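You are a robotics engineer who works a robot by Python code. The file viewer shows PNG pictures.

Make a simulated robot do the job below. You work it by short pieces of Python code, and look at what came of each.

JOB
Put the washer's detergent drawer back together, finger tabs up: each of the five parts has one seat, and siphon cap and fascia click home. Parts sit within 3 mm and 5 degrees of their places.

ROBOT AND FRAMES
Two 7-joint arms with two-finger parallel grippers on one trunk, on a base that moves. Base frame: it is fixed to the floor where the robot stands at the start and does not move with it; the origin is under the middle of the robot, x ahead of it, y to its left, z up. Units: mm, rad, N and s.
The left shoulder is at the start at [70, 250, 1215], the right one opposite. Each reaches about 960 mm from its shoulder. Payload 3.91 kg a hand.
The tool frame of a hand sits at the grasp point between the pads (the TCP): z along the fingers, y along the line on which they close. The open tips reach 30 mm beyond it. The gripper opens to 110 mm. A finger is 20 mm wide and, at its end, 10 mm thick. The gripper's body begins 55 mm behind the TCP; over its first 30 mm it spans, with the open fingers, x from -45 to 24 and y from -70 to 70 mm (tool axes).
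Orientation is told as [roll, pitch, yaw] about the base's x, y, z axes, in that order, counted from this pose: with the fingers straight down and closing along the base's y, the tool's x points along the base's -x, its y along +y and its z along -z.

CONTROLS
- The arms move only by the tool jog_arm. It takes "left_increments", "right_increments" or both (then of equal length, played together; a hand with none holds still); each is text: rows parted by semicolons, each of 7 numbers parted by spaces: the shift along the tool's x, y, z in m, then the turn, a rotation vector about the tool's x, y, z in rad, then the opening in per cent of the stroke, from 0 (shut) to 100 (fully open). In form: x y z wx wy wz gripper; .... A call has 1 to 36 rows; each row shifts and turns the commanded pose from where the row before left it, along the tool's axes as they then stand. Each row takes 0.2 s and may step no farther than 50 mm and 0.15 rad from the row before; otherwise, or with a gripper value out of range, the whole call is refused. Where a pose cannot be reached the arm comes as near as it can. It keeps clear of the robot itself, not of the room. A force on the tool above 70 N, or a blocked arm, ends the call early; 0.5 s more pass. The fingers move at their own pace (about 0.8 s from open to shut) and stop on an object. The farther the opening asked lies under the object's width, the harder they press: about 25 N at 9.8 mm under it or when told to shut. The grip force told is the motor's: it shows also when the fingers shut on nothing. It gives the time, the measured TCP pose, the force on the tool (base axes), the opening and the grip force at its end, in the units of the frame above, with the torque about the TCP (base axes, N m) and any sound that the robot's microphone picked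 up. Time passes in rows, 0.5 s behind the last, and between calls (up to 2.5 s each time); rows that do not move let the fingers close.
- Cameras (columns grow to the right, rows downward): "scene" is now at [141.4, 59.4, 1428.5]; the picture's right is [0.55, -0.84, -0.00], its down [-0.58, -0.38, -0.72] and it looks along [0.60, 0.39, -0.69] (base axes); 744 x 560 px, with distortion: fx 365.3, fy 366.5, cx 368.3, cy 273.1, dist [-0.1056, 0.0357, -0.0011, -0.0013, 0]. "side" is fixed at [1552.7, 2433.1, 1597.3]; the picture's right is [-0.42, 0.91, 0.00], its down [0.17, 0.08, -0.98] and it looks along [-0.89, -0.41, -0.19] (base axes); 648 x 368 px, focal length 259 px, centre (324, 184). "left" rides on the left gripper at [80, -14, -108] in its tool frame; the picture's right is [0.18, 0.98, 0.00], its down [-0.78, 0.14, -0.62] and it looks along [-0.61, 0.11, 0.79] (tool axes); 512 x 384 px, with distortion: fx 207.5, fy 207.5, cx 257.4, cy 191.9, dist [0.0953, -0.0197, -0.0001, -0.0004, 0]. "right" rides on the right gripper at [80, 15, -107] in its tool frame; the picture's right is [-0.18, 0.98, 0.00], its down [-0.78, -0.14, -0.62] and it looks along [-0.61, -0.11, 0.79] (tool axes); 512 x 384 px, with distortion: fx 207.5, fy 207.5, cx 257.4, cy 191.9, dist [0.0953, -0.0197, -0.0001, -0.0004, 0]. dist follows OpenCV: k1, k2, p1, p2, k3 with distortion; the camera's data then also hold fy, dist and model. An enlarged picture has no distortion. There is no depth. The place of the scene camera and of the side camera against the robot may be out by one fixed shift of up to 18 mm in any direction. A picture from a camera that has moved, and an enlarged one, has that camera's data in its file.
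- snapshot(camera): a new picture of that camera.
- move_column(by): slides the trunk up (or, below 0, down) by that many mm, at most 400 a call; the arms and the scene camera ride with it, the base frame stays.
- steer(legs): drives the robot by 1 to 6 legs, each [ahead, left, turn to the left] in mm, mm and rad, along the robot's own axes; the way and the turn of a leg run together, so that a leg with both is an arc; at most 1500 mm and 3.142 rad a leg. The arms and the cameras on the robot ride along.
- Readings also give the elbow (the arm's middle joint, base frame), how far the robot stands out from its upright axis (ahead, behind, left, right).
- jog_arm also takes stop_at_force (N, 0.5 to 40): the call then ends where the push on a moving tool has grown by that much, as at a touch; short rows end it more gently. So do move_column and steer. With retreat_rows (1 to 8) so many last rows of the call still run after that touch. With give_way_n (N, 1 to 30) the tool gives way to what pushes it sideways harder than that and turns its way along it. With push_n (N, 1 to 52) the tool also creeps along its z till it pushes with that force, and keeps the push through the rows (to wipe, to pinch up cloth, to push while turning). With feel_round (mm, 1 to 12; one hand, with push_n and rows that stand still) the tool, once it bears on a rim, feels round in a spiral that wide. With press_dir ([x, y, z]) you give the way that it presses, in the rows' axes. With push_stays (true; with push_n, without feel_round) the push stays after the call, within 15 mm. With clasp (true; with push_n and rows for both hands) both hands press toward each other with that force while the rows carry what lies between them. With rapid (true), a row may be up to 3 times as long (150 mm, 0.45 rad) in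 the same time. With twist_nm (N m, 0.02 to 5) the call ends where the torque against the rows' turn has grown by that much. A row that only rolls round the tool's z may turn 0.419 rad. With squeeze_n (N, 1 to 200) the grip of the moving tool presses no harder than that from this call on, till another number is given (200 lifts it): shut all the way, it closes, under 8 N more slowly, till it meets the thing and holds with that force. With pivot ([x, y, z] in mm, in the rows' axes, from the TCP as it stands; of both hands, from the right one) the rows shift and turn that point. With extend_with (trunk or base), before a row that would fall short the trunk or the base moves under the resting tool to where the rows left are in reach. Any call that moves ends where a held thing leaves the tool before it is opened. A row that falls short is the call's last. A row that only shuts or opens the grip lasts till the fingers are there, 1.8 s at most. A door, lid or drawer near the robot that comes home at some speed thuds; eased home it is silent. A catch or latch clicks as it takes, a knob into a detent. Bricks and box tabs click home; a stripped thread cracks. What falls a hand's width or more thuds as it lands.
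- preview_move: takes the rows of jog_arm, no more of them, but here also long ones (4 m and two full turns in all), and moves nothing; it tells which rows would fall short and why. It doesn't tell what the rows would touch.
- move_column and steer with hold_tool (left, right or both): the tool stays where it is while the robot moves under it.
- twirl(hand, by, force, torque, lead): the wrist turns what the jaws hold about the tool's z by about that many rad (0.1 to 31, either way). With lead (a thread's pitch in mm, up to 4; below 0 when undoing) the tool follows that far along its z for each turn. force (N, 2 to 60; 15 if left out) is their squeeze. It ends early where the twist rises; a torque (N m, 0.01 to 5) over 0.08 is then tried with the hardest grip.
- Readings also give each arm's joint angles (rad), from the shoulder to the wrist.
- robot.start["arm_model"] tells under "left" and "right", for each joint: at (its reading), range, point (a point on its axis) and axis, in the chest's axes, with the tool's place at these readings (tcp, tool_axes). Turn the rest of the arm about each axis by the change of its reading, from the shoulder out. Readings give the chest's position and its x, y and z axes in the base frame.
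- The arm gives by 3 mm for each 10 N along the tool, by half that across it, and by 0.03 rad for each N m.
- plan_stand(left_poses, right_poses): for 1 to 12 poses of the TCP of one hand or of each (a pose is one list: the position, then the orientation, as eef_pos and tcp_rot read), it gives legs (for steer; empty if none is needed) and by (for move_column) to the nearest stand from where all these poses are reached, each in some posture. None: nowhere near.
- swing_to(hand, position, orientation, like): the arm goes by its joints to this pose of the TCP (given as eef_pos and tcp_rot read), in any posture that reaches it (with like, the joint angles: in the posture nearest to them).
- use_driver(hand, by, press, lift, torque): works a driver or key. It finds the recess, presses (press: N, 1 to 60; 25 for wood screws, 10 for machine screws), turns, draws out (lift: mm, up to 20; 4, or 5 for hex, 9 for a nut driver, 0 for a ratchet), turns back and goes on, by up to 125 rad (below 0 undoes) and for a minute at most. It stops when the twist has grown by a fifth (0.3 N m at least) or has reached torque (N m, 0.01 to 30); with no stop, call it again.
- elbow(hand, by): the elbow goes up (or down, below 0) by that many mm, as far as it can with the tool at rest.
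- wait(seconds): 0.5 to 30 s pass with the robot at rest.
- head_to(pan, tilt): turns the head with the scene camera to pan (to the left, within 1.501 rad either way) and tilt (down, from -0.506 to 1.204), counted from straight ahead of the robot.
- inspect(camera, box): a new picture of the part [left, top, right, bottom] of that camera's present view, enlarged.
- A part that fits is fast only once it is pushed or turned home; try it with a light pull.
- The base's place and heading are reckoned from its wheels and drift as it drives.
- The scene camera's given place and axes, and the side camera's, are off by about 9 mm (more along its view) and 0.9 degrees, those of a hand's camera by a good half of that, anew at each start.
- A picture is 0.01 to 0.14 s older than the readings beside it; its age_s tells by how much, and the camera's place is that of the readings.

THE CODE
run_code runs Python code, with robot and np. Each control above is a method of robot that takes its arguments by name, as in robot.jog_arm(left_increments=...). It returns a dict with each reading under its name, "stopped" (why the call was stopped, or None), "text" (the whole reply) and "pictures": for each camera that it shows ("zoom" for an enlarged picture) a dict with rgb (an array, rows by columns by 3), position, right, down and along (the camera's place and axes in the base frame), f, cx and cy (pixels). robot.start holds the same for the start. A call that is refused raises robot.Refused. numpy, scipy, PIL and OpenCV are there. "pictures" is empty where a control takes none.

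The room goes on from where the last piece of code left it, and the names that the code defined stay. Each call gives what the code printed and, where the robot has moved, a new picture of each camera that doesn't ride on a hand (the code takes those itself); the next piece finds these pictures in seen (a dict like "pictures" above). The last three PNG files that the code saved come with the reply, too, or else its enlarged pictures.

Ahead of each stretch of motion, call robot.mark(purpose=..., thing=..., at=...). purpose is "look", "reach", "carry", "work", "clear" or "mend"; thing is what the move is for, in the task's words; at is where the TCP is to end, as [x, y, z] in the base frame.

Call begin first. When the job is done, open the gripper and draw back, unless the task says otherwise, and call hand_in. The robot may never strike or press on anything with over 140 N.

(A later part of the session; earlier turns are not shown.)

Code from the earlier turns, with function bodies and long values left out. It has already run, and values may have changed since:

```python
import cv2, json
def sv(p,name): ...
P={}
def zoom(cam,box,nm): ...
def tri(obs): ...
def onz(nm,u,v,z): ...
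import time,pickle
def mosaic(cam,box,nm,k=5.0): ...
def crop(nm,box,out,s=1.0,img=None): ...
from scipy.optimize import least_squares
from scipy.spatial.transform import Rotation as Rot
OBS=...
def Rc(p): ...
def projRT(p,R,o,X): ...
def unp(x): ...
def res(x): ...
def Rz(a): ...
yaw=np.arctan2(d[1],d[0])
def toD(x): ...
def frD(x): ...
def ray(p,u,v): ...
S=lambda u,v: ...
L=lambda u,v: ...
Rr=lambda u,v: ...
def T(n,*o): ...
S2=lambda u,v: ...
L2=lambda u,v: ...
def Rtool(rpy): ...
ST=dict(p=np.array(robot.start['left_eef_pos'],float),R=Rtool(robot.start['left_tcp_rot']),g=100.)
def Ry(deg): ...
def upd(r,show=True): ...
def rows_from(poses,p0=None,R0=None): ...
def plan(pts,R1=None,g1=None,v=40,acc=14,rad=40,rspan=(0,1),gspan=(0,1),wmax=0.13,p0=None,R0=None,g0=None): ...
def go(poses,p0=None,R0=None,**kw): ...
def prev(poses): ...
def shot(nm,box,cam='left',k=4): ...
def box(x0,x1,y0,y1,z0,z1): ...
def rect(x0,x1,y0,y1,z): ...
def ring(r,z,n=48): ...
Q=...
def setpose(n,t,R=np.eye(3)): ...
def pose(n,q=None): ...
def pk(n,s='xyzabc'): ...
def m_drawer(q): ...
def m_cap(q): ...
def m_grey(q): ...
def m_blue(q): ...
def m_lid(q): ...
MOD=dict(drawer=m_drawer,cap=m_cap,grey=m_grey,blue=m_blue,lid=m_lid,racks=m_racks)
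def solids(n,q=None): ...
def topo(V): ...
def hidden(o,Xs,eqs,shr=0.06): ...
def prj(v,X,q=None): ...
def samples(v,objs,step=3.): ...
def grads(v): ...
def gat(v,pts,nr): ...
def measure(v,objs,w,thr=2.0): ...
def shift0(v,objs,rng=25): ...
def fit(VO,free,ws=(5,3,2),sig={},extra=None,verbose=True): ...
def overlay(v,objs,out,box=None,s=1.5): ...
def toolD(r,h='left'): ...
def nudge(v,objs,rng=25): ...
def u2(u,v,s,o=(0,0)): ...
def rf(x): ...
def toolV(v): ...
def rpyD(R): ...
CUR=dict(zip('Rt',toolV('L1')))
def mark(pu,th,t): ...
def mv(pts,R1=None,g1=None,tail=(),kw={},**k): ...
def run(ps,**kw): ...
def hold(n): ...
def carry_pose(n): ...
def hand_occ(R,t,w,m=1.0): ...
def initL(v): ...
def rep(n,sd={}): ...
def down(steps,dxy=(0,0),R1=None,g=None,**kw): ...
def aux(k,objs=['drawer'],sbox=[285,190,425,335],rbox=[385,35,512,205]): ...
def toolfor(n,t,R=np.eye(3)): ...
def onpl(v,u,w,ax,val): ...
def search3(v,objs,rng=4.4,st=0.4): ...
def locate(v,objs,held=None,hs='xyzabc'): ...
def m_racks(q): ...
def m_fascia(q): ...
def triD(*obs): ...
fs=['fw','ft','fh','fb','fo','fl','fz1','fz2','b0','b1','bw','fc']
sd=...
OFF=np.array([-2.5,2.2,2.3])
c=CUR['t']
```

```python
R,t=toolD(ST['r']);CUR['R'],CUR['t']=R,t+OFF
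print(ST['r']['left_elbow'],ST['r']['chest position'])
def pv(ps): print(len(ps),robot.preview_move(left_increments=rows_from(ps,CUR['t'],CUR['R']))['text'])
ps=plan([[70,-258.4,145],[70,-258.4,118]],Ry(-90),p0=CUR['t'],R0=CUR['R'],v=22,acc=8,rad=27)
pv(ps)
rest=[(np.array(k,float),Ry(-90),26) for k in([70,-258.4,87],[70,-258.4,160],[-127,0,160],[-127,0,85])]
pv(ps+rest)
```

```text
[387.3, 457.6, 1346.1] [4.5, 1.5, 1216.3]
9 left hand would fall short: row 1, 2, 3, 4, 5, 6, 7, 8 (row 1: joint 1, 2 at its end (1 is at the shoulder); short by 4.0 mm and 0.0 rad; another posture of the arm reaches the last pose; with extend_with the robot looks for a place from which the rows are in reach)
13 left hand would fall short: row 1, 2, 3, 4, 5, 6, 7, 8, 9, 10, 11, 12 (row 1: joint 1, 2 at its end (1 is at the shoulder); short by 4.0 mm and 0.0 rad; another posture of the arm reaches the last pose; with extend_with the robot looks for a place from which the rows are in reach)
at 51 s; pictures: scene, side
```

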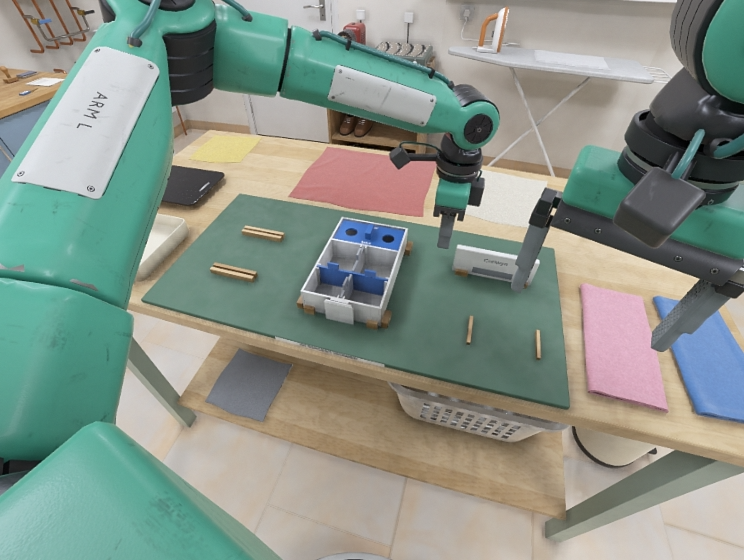

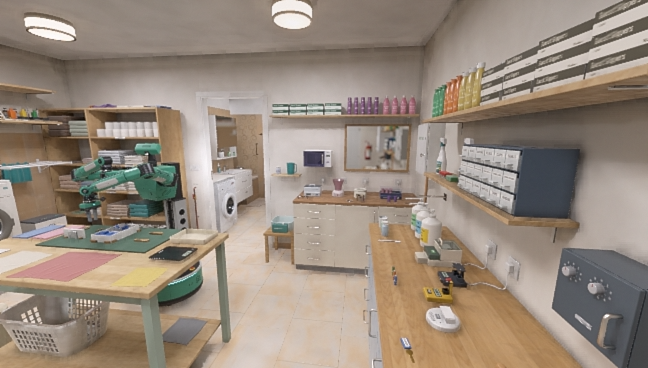

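```python
def FK(q,h='left',chest=None,full=False):
    m=robot.start['arm_model'][h];R=np.eye(3);t=np.zeros(3);pts=[]
    for i in range(7):
        a=np.array(m['axis'][i]);a=a/np.linalg.norm(a);p=np.array(m['point'][i]);pts.append(R@p+t)
        Ri=cv2.Rodrigues(a*(q[i]-m['at'][i]))[0];t=t+R@(p-Ri@p);R=R@Ri
    CA,cp=(np.array(ST['r']['chest axes']).T,np.array(ST['r']['chest position'])) if chest is None else chest
    out=CA@R@np.array(m['tool_axes']).T,cp+CA@(R@m['tcp']+t)
    return out+(cp+np.array(pts)@CA.T,) if full else out
q=np.array(ST['r']['left_joint angles']);print(FK(q)[1],ST['r']['left_eef_pos'])
def IK(tD,RD,q0,h='left',chest=None,w=0.0):
    rg=np.array(robot.start['arm_model'][h]['range']);tb=frD(np.array(tD)-OFF);Rb=Rz(yaw)@RD
    def f(x):
        R,t=FK(x,h,chest);return np.r_[t-tb,300*cv2.Rodrigues(R@Rb.T)[0].ravel(),(x-q0)*(w+.01)]
    s=least_squares(f,np.clip(q0,rg[:,0]+1e-3,rg[:,1]-1e-3),bounds=(rg[:,0],rg[:,1]),max_nfev=40)
    return s.x,np.linalg.norm(s.fun[:6]),min((s.x-rg[:,0]).min(),(rg[:,1]-s.x).min())
rg=np.array(robot.start['arm_model']['left']['range']);rs_=np.random.RandomState(0)
for tD in(CUR['t'],[70,-258.4,87],[-127,0,85]):
    sol=[]
    for k in range(110):
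        x,e,m=IK(tD,Ry(-90),rs_.uniform(rg[:,0],rg[:,1]) if k>25 else q+rs_.randn(7)*.4)
        if e<.5: sol.append(np.r_[x,m,FK(x,full=True)[2][3]])
    sol=np.array(sol);sol=sol[sol[:,5]<0];sol=sol[np.argsort(sol[:,0])];print(tD,len(sol));print(sol[::max(1,len(sol)//18)])
```

```text
[ 646.04  216.91 1039.87] [651.0, 218.9, 1036.9]
[  19.19 -154.62  145.32] 54
[[  -1.15    2.56    0.95    1.54    1.95   -1.22   -0.49    0.    390.3
   454.11 1345.54]
 [  -1.15    2.56    0.95    1.54    1.95   -1.22   -0.49    0.    390.3
   454.11 1345.55]
 [  -1.15    2.56    0.95    1.54    1.95   -1.22   -0.49    0.    390.29
   454.06 1345.64]
 [  -1.15    2.56    0.95    1.54    1.95   -1.22   -0.49    0.    390.29
   453.99 1345.76]
 [  -1.15    2.56    0.95    1.54    1.95   -1.22   -0.49    0.    390.28
   453.91 1345.91]
 [  -1.15    2.57    0.95    1.54    1.95   -1.22   -0.49    0.    390.27
   453.81 1346.09]
 [  -1.15    2.57    0.95    1.54    1.95   -1.22   -0.49    0.    390.26
   453.72 1346.24]
 [  -1.15    2.57    0.95    1.54    1.95   -1.22   -0.49    0.    390.26
   453.69 1346.29]
 [  -1.15    2.57    0.95    1.54    1.95   -1.22   -0.49    0.    390.26
   453.66 1346.34]
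 [  -1.15    2.57    0.95    1.54    1.95   -1.22   -0.49    0.    390.26
   453.66 1346.36]
 [   1.13    0.54   -0.85    1.54    1.14   -2.01   -0.51    0.    394.39
   441.38 1078.55]
 [   1.15    0.55   -0.88    1.54    1.16   -1.99   -0.5     0.02  394.49
   445.18 1084.24]
 [   1.16    0.55   -0.89    1.54    1.17   -1.98   -0.49    0.03  394.54
   447.2  1087.4 ]
 [   1.25    0.61   -1.05    1.54    1.29   -1.88   -0.46    0.13  394.88
   464.38 1119.69]
 [   1.32    0.64   -1.16    1.54    1.35   -1.82   -0.44    0.19  394.94
   472.49 1140.44]
 [   1.34    0.64   -1.19    1.54    1.37   -1.8    -0.44    0.21  394.93
   474.55 1146.71]
 [   1.57    0.68   -1.54    1.54    1.57   -1.6    -0.41    0.41  394.29
   486.04 1217.15]
 [   1.85    0.64   -1.96    1.54    1.81   -1.36   -0.44    0.6   392.16
   473.7  1300.64]]
[70, -258.4, 87] 12
[[   1.06    0.15   -0.63    1.14    0.68   -1.98   -0.74    0.03  425.4
   299.47 1036.72]
 [   1.08    0.18   -0.68    1.14    0.74   -1.96   -0.72    0.05  427.31
   307.77 1043.1 ]
 [   1.14    0.24   -0.84    1.14    0.9    -1.89   -0.65    0.12  432.76
   330.03 1064.6 ]
 [   1.18    0.27   -0.93    1.14    0.99   -1.85   -0.61    0.16  435.79
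   341.38 1078.95]
 [   1.35    0.35   -1.29    1.14    1.3    -1.66   -0.53    0.34  445.16
   369.89 1139.29]
 [   1.37    0.36   -1.32    1.14    1.33   -1.65   -0.53    0.36  445.87
   371.41 1145.31]
 [   1.42    0.37   -1.42    1.14    1.4    -1.6    -0.52    0.41  447.6
   374.5  1161.65]
 [   1.45    0.37   -1.47    1.14    1.44   -1.57   -0.51    0.44  448.5
   375.64 1171.3 ]
 [   1.46    0.37   -1.49    1.14    1.45   -1.56   -0.51    0.44  448.74
   375.88 1174.09]
 [   1.54    0.37   -1.65    1.14    1.58   -1.48   -0.51    0.53  450.88
   375.93 1203.32]
 [   1.59    0.37   -1.73    1.14    1.65   -1.43   -0.51    0.58  451.68
   374.2  1218.49]
 [   1.69    0.34   -1.94    1.14    1.82   -1.32   -0.53    0.63  452.7
   364.98 1254.55]]
[-127, 0, 85] 45
[[  -1.15    2.03    0.92    2.14    1.58   -1.25   -0.31    0.    249.9
   601.64 1283.16]
 [  -1.15    2.03    0.92    2.14    1.58   -1.25   -0.31    0.    249.92
   601.61 1283.25]
 [  -1.15    2.03    0.92    2.14    1.58   -1.25   -0.31    0.    249.95
   601.56 1283.43]
 [  -1.13    2.03    0.9     2.14    1.59   -1.24   -0.31    0.02  250.72
   600.33 1287.71]
 [  -1.06    2.06    0.81    2.14    1.61   -1.19   -0.31    0.09  253.71
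   595.17 1303.6 ]
 [  -1.03    2.08    0.77    2.14    1.62   -1.17   -0.31    0.12  255.03
   592.7  1310.32]
 [  -1.      2.09    0.73    2.14    1.63   -1.14   -0.31    0.16  256.72
   589.38 1318.73]
 [  -0.97    2.11    0.69    2.14    1.64   -1.12   -0.31    0.18  258.08
   586.57 1325.33]
 [  -0.96    2.12    0.67    2.14    1.65   -1.11   -0.31    0.19  258.94
   584.76 1329.37]
 [  -0.91    2.15    0.61    2.14    1.67   -1.07   -0.32    0.24  262.08
   577.75 1343.8 ]
 [  -0.9     2.16    0.59    2.14    1.68   -1.06   -0.32    0.25  262.85
   575.97 1347.19]
 [  -0.89    2.17    0.57    2.14    1.68   -1.04   -0.32    0.26  263.77
   573.78 1351.21]
 [  -0.86    2.2     0.52    2.14    1.71   -1.     -0.33    0.3   266.6
   566.82 1363.19]
 [  -0.82    2.23    0.47    2.14    1.73   -0.96   -0.33    0.33  269.7
   558.77 1375.69]
 [  -0.8     2.26    0.44    2.14    1.75   -0.93   -0.34    0.31  271.95
   552.69 1384.35]
 [  -0.79    2.29    0.41    2.14    1.77   -0.9    -0.35    0.28  274.41
   545.77 1393.49]
 [  -0.75    2.35    0.34    2.14    1.81   -0.83   -0.37    0.21  280.06
   528.98 1413.13]
 [  -0.68    2.54    0.17    2.14    1.99   -0.63   -0.47    0.02  297.06
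   471.47 1461.69]
 [  -0.68    2.56    0.16    2.14    2.01   -0.61   -0.48    0.01  298.17
   467.36 1464.34]
 [   0.58    0.92   -0.49    2.14    1.2    -2.01   -0.44    0.    223.8
   561.46 1017.2 ]
 [   0.7     1.02   -0.66    2.14    1.27   -1.88   -0.4     0.13  224.83
   584.03 1058.96]
 [   0.87    1.1    -0.88    2.14    1.34   -1.76   -0.36    0.24  227.18
   599.66 1100.72]
 [   1.2     1.18   -1.28    2.14    1.42   -1.6    -0.33    0.37  232.4
   611.67 1159.85]]
at 51 s; pictures: none, as the robot has not moved
```

```python
CA,cp=np.array(ST['r']['chest axes']).T,np.array(ST['r']['chest position'])
def best(tD,chest):
    b=-1
    for d in np.linspace(-.4,.5,7):
        x,e,m=IK(tD,Ry(-90),q+np.array([d,d*.6,-d*1.3,0,0,d,0]),chest=chest)
        if e<.5 and x[0]<0:b=max(b,m)
    return round(b,2)
for leg in([0,0,-.15],[0,0,-.2],[0,0,-.28],[0,-100,0],[0,-150,0],[60,-100,0],[74,-130,0],[100,-130,0],[60,0,-.2],[60,-50,-.12],[90,-40,-.14]):
    Rr_=Rz(leg[2]);sh=np.r_[leg[:2],0];ch=(Rr_@CA,Rr_@cp+sh)
    print(leg,[best(tD,ch) for tD in([70,-258.4,87],[70,-258.4,160],[-30,-130,160],[-127,0,85])],'hand then',toD(Rr_@np.array(ST['r']['left_eef_pos'])+sh)+OFF,'base u',toD(sh)[:2])
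zoom('side',[100,200,260,368],'c1')
```

```text
[0, 0, -0.15] [-1, -1, np.float64(0.26), np.float64(0.27)] hand then [  14.3  -257.43  145.32] base u [-664.87 -175.64]
[0, 0, -0.2] [-1, np.float64(0.01), np.float64(0.32), np.float64(0.24)] hand then [   9.25 -291.4   145.32] base u [-664.87 -175.64]
[0, 0, -0.28] [np.float64(0.04), np.float64(0.09), np.float64(0.44), np.float64(0.2)] hand then [  -2.34 -345.09  145.32] base u [-664.87 -175.64]
[0, -100, 0] [-1, -1, np.float64(0.2), np.float64(0.46)] hand then [ -10.07 -250.24  145.32] base u [-694.13 -271.27]
[0, -150, 0] [-1, -1, np.float64(0.26), np.float64(0.53)] hand then [ -24.7  -298.06  145.32] base u [-708.76 -319.08]
[60, -100, 0] [-1, np.float64(0.0), np.float64(0.28), np.float64(0.3)] hand then [  47.3  -267.8   145.32] base u [-636.75 -288.82]
[74, -130, 0] [np.float64(0.0), np.float64(0.05), np.float64(0.38), np.float64(0.31)] hand then [  51.91 -300.59  145.32] base u [-632.15 -321.61]
[100, -130, 0] [np.float64(0.03), np.float64(0.07), np.float64(0.41), np.float64(0.24)] hand then [  76.78 -308.19  145.32] base u [-607.28 -329.22]
[60, 0, -0.2] [np.float64(0.03), np.float64(0.08), np.float64(0.38), np.float64(0.08)] hand then [  66.62 -308.95  145.32] base u [-607.49 -193.2 ]
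[60, -50, -0.12] [np.float64(0.01), np.float64(0.07), np.float64(0.37), np.float64(0.17)] hand then [  59.25 -302.32  145.32] base u [-622.12 -241.01]
[90, -40, -0.14] [np.float64(0.05), np.float64(0.08), np.float64(0.37), np.float64(0.07)] hand then [  89.46 -315.2   145.32] base u [-590.51 -240.23]
c1 {'f': 567.9, 'cx': 639.4, 'cy': -35.0} (368, 648, 3)
at 51 s; pictures: c1.png
```

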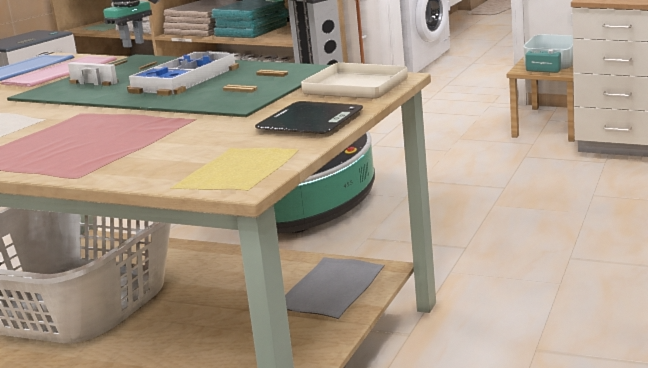

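```python
for leg,dz in(([0,0,-.3],0),([0,0,-.35],0),([0,0,-.4],0),([0,-50,-.3],0),([30,-40,-.3],0),([0,0,-.2],-100),([0,0,-.15],-150),([0,0,0],-150)):
    Rr_=Rz(leg[2]);sh=np.r_[leg[:2],dz];ch=(Rr_@CA,Rr_@cp+sh)
    print(leg,dz,[float(best(tD,ch)) for tD in([70,-258.4,87],[70,-258.4,160],CUR['t'],[-127,0,160],[-127,0,85])])
zoom('side',[0,90,260,340],'c1')
sv(robot.snapshot(camera='right')['pictures']['right'],'c2.png')
```

```text
[0, 0, -0.3] 0 [0.04, 0.1, 0.34, 0.18, 0.19]
[0, 0, -0.35] 0 [0.08, 0.16, 0.4, 0.16, 0.17]
[0, 0, -0.4] 0 [0.14, 0.24, 0.48, 0.14, 0.15]
[0, -50, -0.3] 0 [0.1, 0.17, 0.4, 0.14, 0.25]
[30, -40, -0.3] 0 [0.15, 0.21, 0.45, 0.15, 0.16]
[0, 0, -0.2] -100 [0.01, 0.03, 0.28, 0.3, 0.24]
[0, 0, -0.15] -150 [-1.0, -1.0, 0.21, 0.38, 0.3]
[0, 0, 0] -150 [-1.0, -1.0, 0.02, 0.45, 0.4]
c1 {'f': 381.6, 'cx': 476.9, 'cy': 138.4} (368, 648, 3)
at 51 s; pictures: c1.png, c2.png
```

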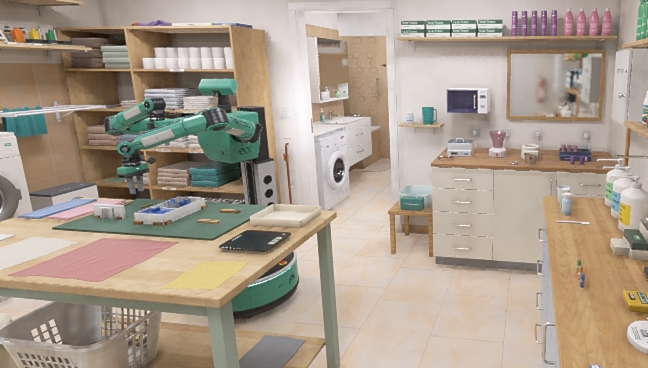

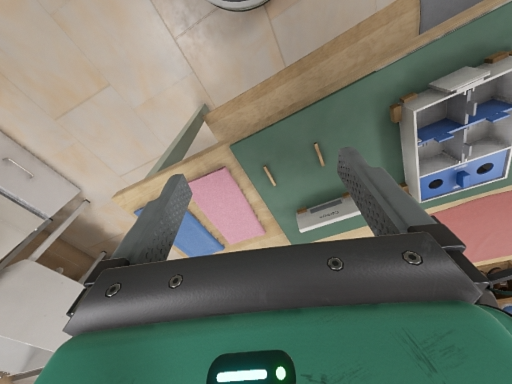

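```python
mark('reach','fascia',[70,-258.4,88])
r=robot.steer(legs=[[30,-40,-0.3]],hold_tool='left');upd(r);print(r['left_joint angles'],r['robot x, y, heading'])
R,t=toolD(r);CUR['R'],CUR['t']=R,t+OFF;print(CUR['t'],rpyD(R))
ps=plan([[70,-258.4,145],[70,-258.4,118]],Ry(-90),p0=CUR['t'],R0=CUR['R'],v=28,acc=10,rad=27)
pv(ps+rest)
p=shot('L16',[40,0,470,235],k=3);P['L16']['cmd']=dict(CUR);initL('L16');overlay('L16',['fascia','drawer'],'c1.png',box=[0,0,1400,1100],s=1.)
```

```text
t 54.2 stop None pos [ 648.8  220.  1036.2] D [  19.91 -155.13  142.32] rpy deg [ -0.06  -0.17 -72.88] F [0.1, -0.6, 0.2] M [-0.01, 0.0, -0.02] w 28.5 0.1
    []
[-0.876, 1.953, 0.75, 1.89, 1.754, -1.34, -0.396] [19.2, -46.0, -0.299]
[  17.41 -152.93  144.62] [ -0.06  -0.17 -89.9 ]
12 every row is in reach
L16 9 (751, 1312, 3) f 622.5 spread [0. 0. 0.]
at 54 s; pictures: scene, side, c1.png
```

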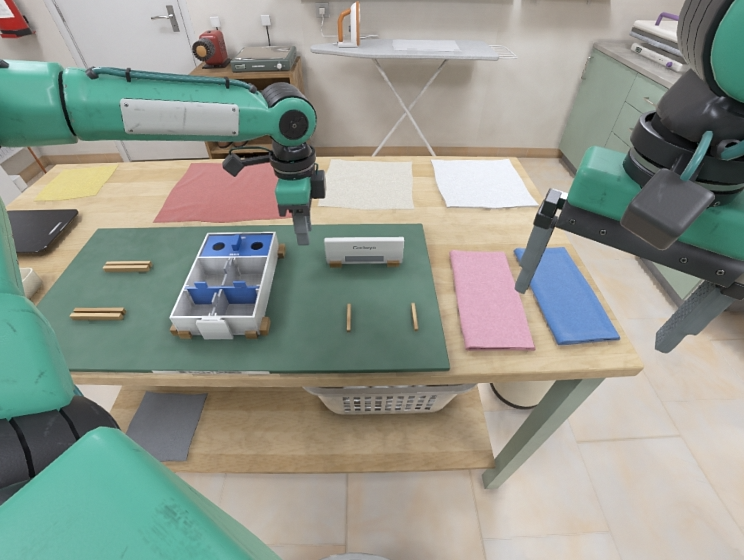

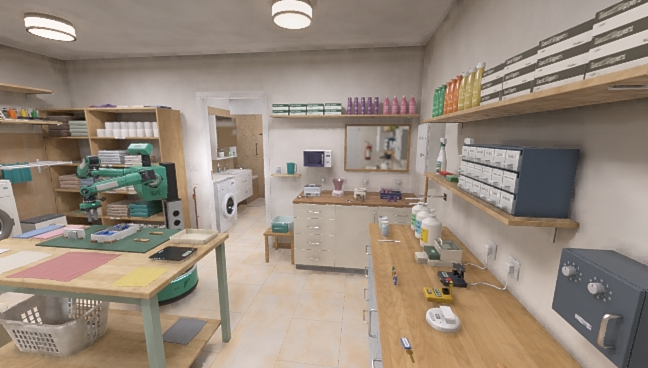

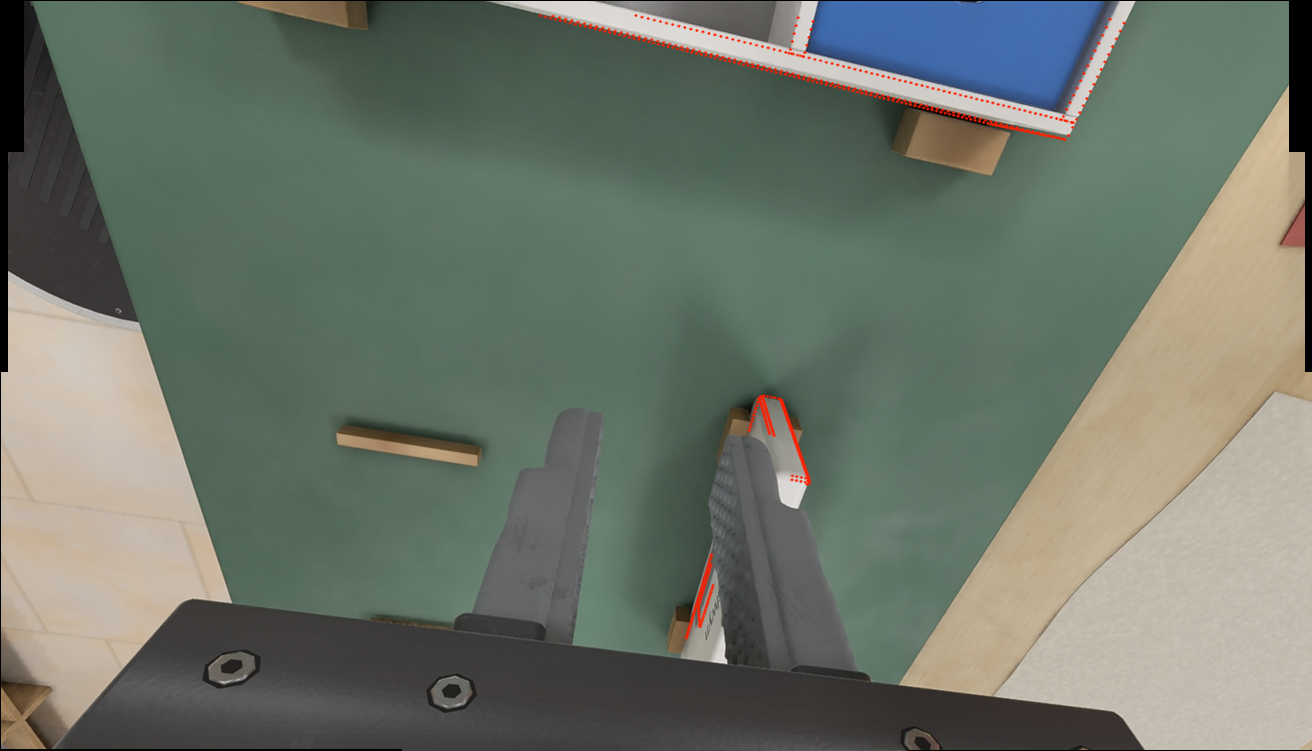

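```python
aux(16,sbox=[160,225,420,345],rbox=None)
r=run(ps)
p=shot('L17',[100,0,400,235],k=4)
R,t=toolD(r);P['L17']['cmd']=dict(CUR);CUR['R']=R
initL('L17');overlay('L17',['fascia'],'c1.png',box=[300,0,1000,950],s=1.6);overlay('S16',['fascia'],'c2.png',s=2)
```

```text
S16 6 (917, 1672, 3) f 1826.5 spread [0. 0. 0.]
S16 [-9.  2.]
[('S16', 'drawer', 1046, 0.11)]
8 rows t 56.1 stop None | cmd [  70.  -258.4  118. ] [  0.   0. -90.] read [  68.88 -259.14  118.52] [ -0.06  -0.17 -89.9 ] | F [-0.22 -0.04  0.3 ] M [ 0.03  0.   -0.03] w 28.5 0.1
    ["left joints allow a turn about the tool's z of: [2.618, -3.491]"] [-1.025, 2.313, 0.712, 1.609, 1.948, -1.143, -0.435]
L17 9 (938, 1276, 3) f 830.0 spread [0. 0. 0.]
at 56 s; pictures: scene, side, c1.png, c2.png
```

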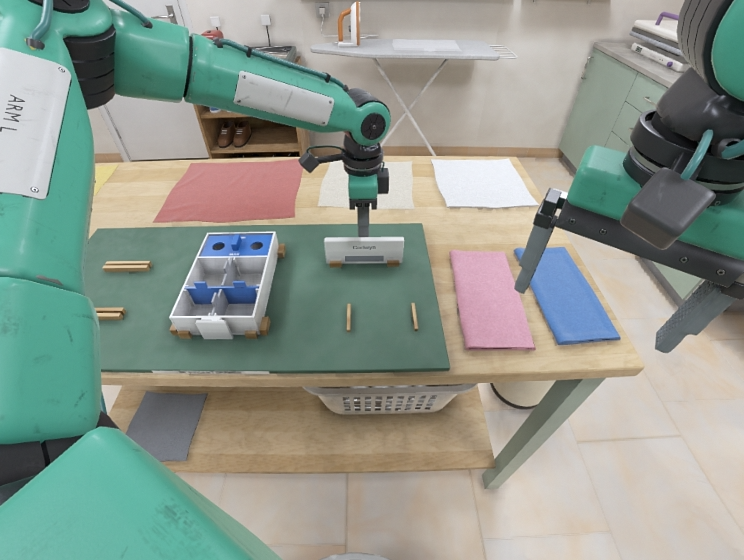

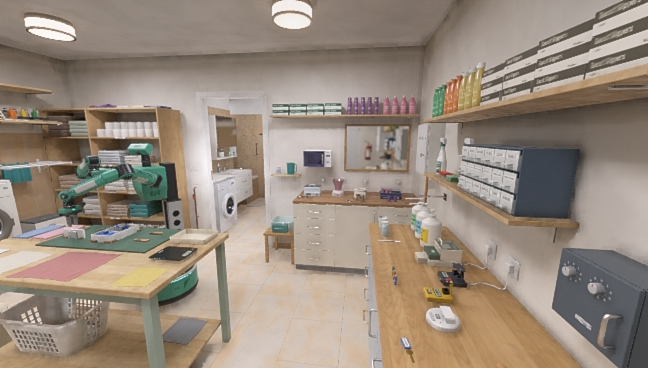

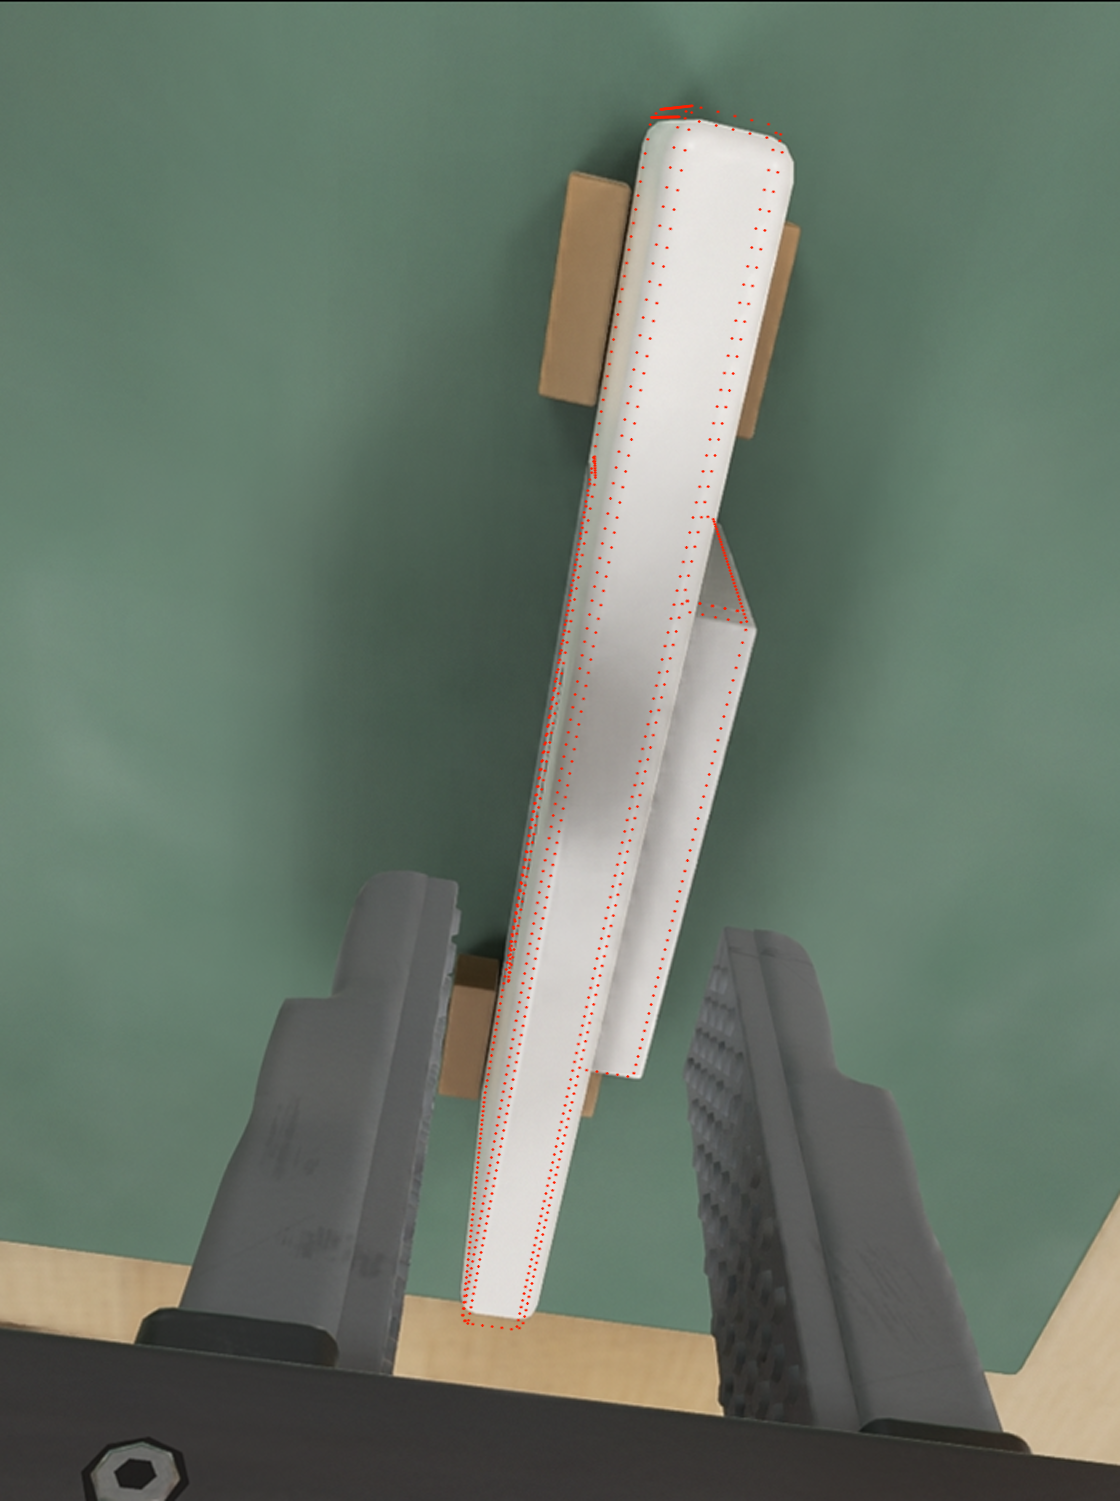

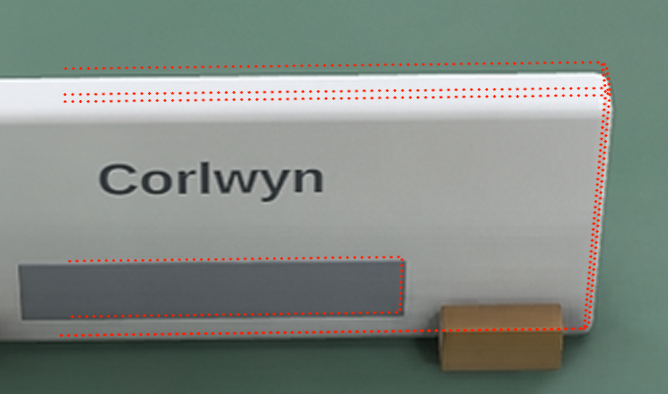

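```python
aa=np.linspace(0,np.pi/2,8)
OCT=np.unique(np.array([[np.cos(e)*np.cos(a),np.cos(e)*np.sin(a),np.sin(e)] for e in aa for a in aa]).round(9),axis=0)
SG=np.array([[a,b,c] for a in(1,-1) for b in(1,-1) for c in(1,-1)])
def rbox(c,h,r): return (np.array(c)+SG[:,None]*(np.array(h)-r+r*OCT)[None]).reshape(-1,3)
def m_fascia(q):
    g=type('o',(),q)
    S=[rbox([-g.ft/2,0,g.fh/2],[g.ft/2,g.fw,g.fh/2],g.fc),box(0,g.fb,-g.fo,g.fo,g.fz1,g.fz2),box(-g.ft-g.bp,-g.ft-g.bp+.1,-g.bw,g.bw,g.b0,g.b1)]
    for s in(1,-1): S+=[box(0,g.fb,s*g.fi,s*g.fo,g.fz0,g.fz1),box(g.fa,g.fb,s*g.fl,s*g.fi,g.fz0,g.fz1)]
    return S
def m_blocks(q):
    g=type('o',(),q);return [box(g.ku+s*g.ki,g.ku+s*g.ko,g.kv+t*g.ka,g.kv+t*g.kb,1.7,g.kz) for s in(1,-1) for t in(1,-1)]
MOD['fascia']=m_fascia;MOD['blocks']=m_blocks;setpose('blocks',[0,0,0])
Q.update(ft=12.,fh=62.,fc=3.,bp=.3,fb=8.7,fw=79.8,ku=70.8,kv=-258.4,ki=6.6,ko=14.6,ka=52.,kb=72.,kz=11.7,fz1=49.,fz2=53.)
setpose('fascia',[76.8,-258.4,1.7])
P['S16']['occ']=P['S16']['occ'][:6]
FV=['S0','R0','S16','L17','L16','s1','L0']
for v in FV:P[v]['scene']=['drawer','fascia','blocks']+(['grey','blue','lid'] if v in('S16','L16') else [])
fs=['fw','ft','fh','fb','fo','fl','fz1','fz2','b0','b1','bw','fc','bp','ku','kv','ki','ko','ka','kb','kz']
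VO={v:['fascia','blocks']+(['drawer'] if v not in('L17',) else []) for v in FV}
def samples_ok(v,o):
    try: return len(samples(v,o)[0])
    except Exception as e: return str(e)
setpose('s1',pose('D0')[1],pose('D0')[0])
fit({'L16':VO['L16']},pk('L16'),(8,5),sig={k:.2 for k in pk('L16','abc')})
sig={k:1. for k in fs};sig.update({k:.1 for k in pk('L17','abc')+pk('s1','abc')});sig['bp']=.2
t=time.time();sd=fit(VO,sum([pk(v) for v in FV],[])+fs+pk('fascia','xyc'),(8,5,3,2),sig=sig);print(time.time()-t)
CUR['R'],CUR['t']=toolV('L17');print('tool',CUR['t'],rpyD(CUR['R']));rep('fascia',sd);print({k:(round(Q[k],2),round(float(sd[k]),2)) for k in fs})
overlay('L17',['fascia','blocks'],'c1.png',s=1.4);overlay('S16',['fascia','blocks'],'c2.png',s=2.5);overlay('s1',['fascia','blocks'],'c3.png',s=3)
```

```text
[('L16', 'fascia', 92, 0.6), ('L16', 'blocks', 53, 0.81), ('L16', 'drawer', 170, 0.83)]
[('S0', 'fascia', 229, 0.1), ('S0', 'blocks', 42, 0.25), ('S0', 'drawer', 1244, 0.12), ('R0', 'fascia', 189, 0.1), ('R0', 'blocks', 38, 0.12), ('R0', 'drawer', 1085, 0.14), ('S16', 'fascia', 258, 0.18), ('S16', 'blocks', 76, 0.3), ('S16', 'drawer', 1051, 0.17), ('L17', 'fascia', 293, 0.18), ('L17', 'blocks', 62, 0.18), ('L16', 'fascia', 102, 0.32), ('L16', 'blocks', 57, 0.31), ('L16', 'drawer', 168, 0.26), ('s1', 'fascia', 344, 0.24), ('s1', 'blocks', 78, 0.36), ('s1', 'drawer', 70, 0.46), ('L0', 'drawer', 852, 0.1)]
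6.859327077865601
tool [  68.83 -257.79  118.08] [ -0.03  -0.07 -89.9 ]
fascia [  76.12 -258.35    1.7 ] [ 0.    0.   -0.03] in tool [ -0.43   7.34 116.38] sd [0.1  0.05 0.   0.   0.   0.05]
{'fw': (79.56, 0.04), 'ft': (13.03, 0.09), 'fh': (63.42, 0.1), 'fb': (8.76, 0.05), 'fo': (33.64, 0.06), 'fl': (18.75, 0.09), 'fz1': (47.47, 0.15), 'fz2': (52.98, 0.1), 'b0': (7.74, 0.09), 'b1': (23.28, 0.08), 'bw': (39.75, 0.08), 'fc': (3.35, 0.12), 'bp': (0.1, 0.06), 'ku': (69.73, 0.09), 'kv': (-258.38, 0.08), 'ki': (6.76, 0.06), 'ko': (15.14, 0.04), 'ka': (47.29, 0.09), 'kb': (71.99, 0.08), 'kz': (12.74, 0.08)}
at 56 s; pictures: c1.png, c2.png, c3.png
```

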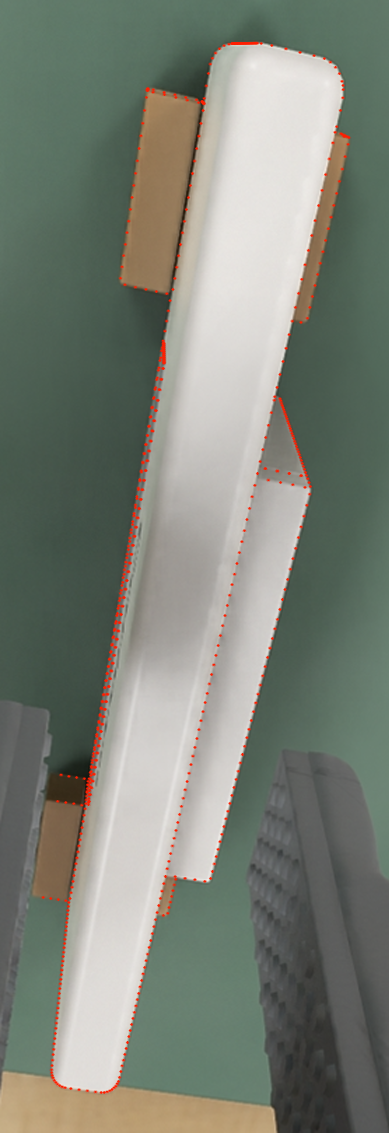

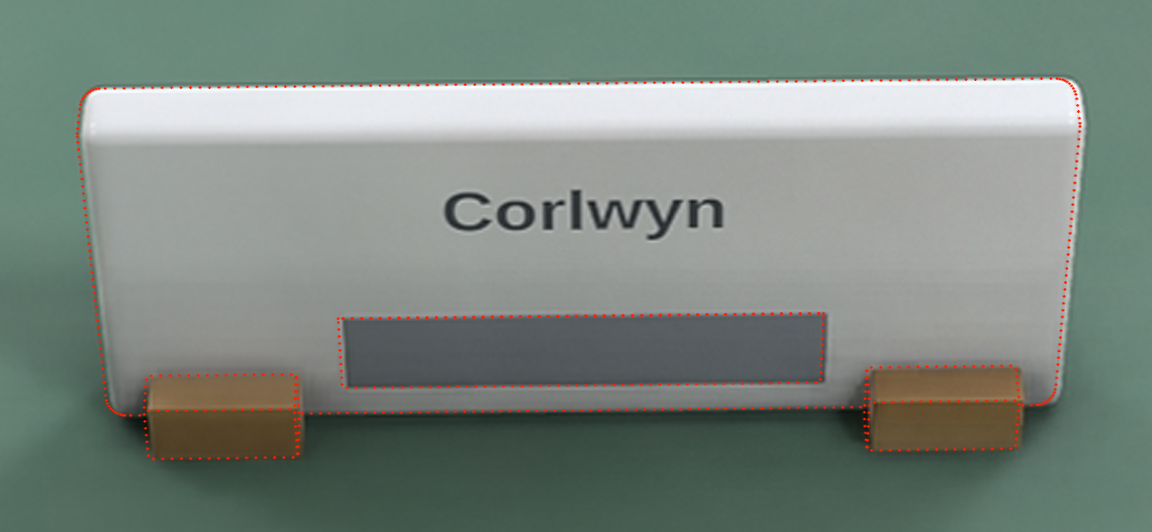

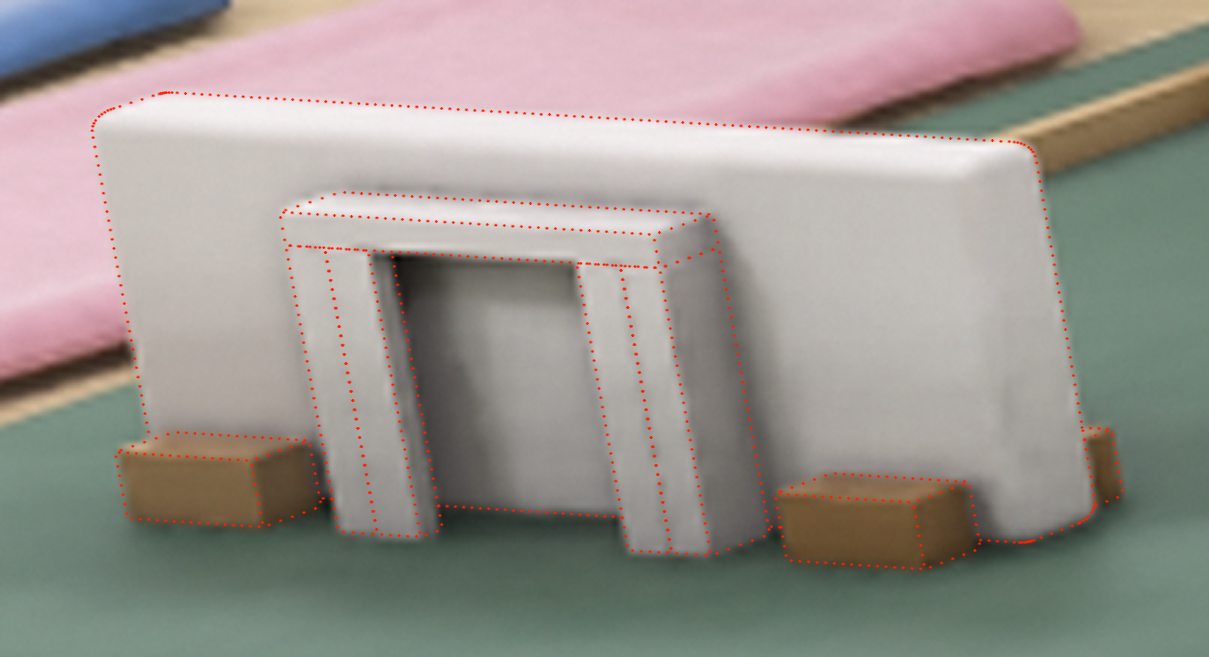

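```python
r=mv([[69.4,-258.35,102],[69.4,-258.35,86.2]],Ry(-90),v=14,acc=7,rad=10,rspan=(0,.5),tail=[0])
p=shot('L18',[100,0,400,235],k=4);p['scene']=['fascia','blocks'];hold('fascia')
locate('L18',['fascia','blocks']);rep('fascia');overlay('L18',['fascia','blocks'],'c1.png',s=1.1)
zoom('side',[55,213,95,240],'c2')
```

```text
5 rows t 57.8 stop None | cmd [  69.4  -258.35   86.2 ] [  0.   0. -90.] read [  71.32 -259.05   85.82] [ -0.17  -0.17 -89.9 ] | F [-0.15 -0.16 -0.5 ] M [-0.02 -0.01 -0.01] w 12.3 25.4
    ["left joints allow a turn about the tool's z of: [2.443, -3.491]"] [-1.08, 2.325, 0.702, 1.597, 1.93, -1.087, -0.429]
L18 9 (938, 1276, 3) f 830.0 spread [0. 0. 0.]
[('L18', 'fascia', 182, 0.25), ('L18', 'blocks', 38, 0.16)]
L18 tool [  69.95 -258.66   86.25] [ -0.15  -0.11 -89.9 ] cmd [  69.4  -258.35   86.2 ] [  0.   0. -90.] vis-read [-3.87  2.58  2.73]
fascia [  76.12 -258.35    1.7 ] [ 0.    0.   -0.03] in tool [ 0.47  6.39 84.53] sd [0 0 0 0 0 0]
c2 {'f': 3533.6, 'cx': 3717.8, 'cy': -395.3} (368, 648, 3)
at 58 s; pictures: scene, side, c1.png, c2.png
```

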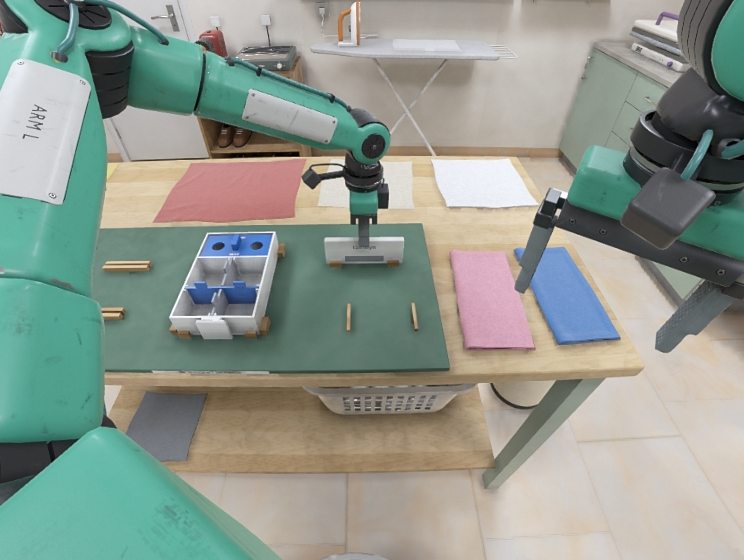

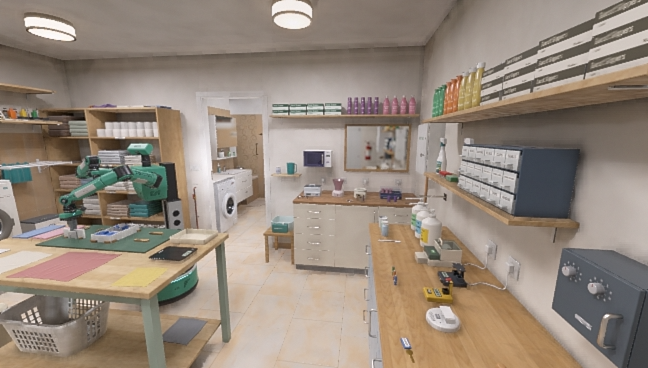

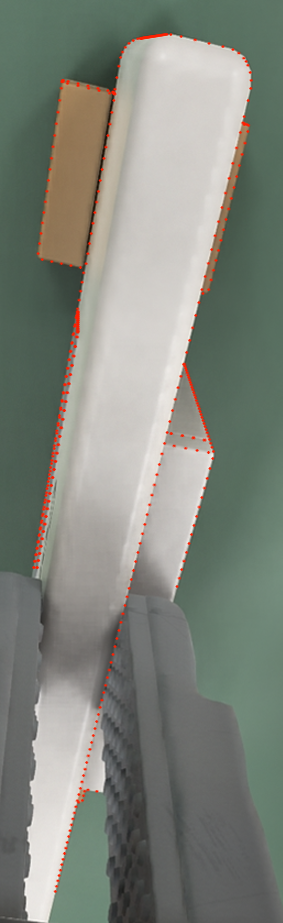

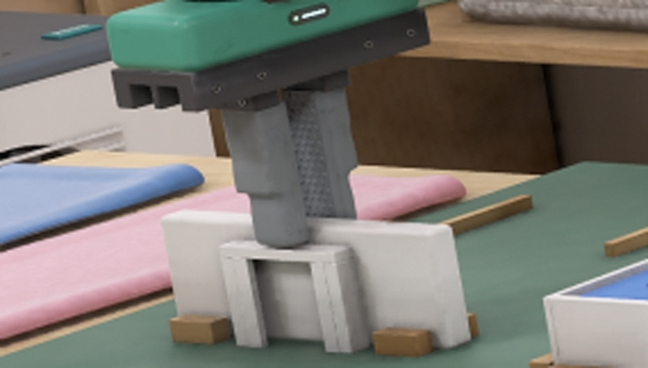

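```python
hold('fascia');R1,t1=toolfor('fascia',[-122.7,0,60]);print(t1,rpyD(R1))
c=CUR['t'];ps=plan([[c[0],c[1],175],[t1[0],t1[1],175],t1],R1,p0=c,R0=CUR['R'],v=34,acc=9,rad=[55,26])
tx=robot.preview_move(left_increments=rows_from(ps,CUR['t'],CUR['R']))['text'];print(tx);assert 'every row' in tx
mark('carry','fascia',t1-[0,0,57])
r=run(ps)
p=shot('L19',[40,0,470,235],k=3)
locate('L19',['drawer','grey','blue'],'fascia');overlay('L19',['fascia','drawer'],'c1.png',s=1.5)
vs=aux(19,sbox=[150,225,295,350],rbox=None)+['L19'];P['S19']['occ']=P['S19']['occ'][:6]
sd=fit({v:['drawer','fascia'] for v in vs},sum([pk(v) for v in vs],[])+pk('fascia'),(4,3,2));CUR['R'],CUR['t']=toolV('L19');rep('fascia',sd)
overlay('S19',['drawer','fascia'],'c2.png',s=1.6)
```

```text
[-128.87   -0.32  144.55] [ -0.15  -0.11 -89.86]
every row is in reach
16 rows t 61.4 stop None | cmd [-128.87   -0.32  144.55] [ -0.15  -0.11 -89.86] read [-127.07    0.99  144.12] [  0.06   0.11 -90.12] | F [-0.32 -0.01 -1.2 ] M [0.03 0.03 0.  ] w 12.3 25.2
    ["left joints allow a turn about the tool's z of: [2.443, -3.491]"] [-0.7, 1.201, 0.923, 2.351, 1.492, -1.899, -0.48]
L19 9 (751, 1312, 3) f 622.5 spread [0. 0. 0.]
[('L19', 'drawer', 571, 0.2), ('L19', 'grey', 172, 0.32), ('L19', 'blue', 196, 0.41)]
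L19 tool [-125.82   -1.41  143.78] [ -0.06   0.11 -90.17] cmd [-128.87   -0.32  144.55] [ -0.15  -0.11 -89.86] vis-read [-1.25 -0.2   1.97]
[('L19', 'fascia', 190, 0.18)]
fascia [-119.58   -0.75   59.22] [ 0.22 -0.05 -0.25] in tool [ 0.52  6.32 84.56] sd [0.05 0.05 0.3  0.12 0.12 0.07]
S19 4 (941, 1172, 3) f 1826.5 spread [0. 0. 0.]
S19 [-9.  0.]
[('S19', 'drawer', 601, 0.12)]
[('S19', 'drawer', 601, 0.12), ('S19', 'fascia', 233, 0.22), ('L19', 'drawer', 572, 0.2), ('L19', 'fascia', 190, 0.18)]
fascia [-119.54   -0.73   58.92] [ 0.29 -0.09 -0.23] in tool [ 0.56  6.35 84.73] sd [0.07 0.06 0.13 0.1  0.11 0.06]
at 61 s; pictures: scene, side, c1.png, c2.png
```

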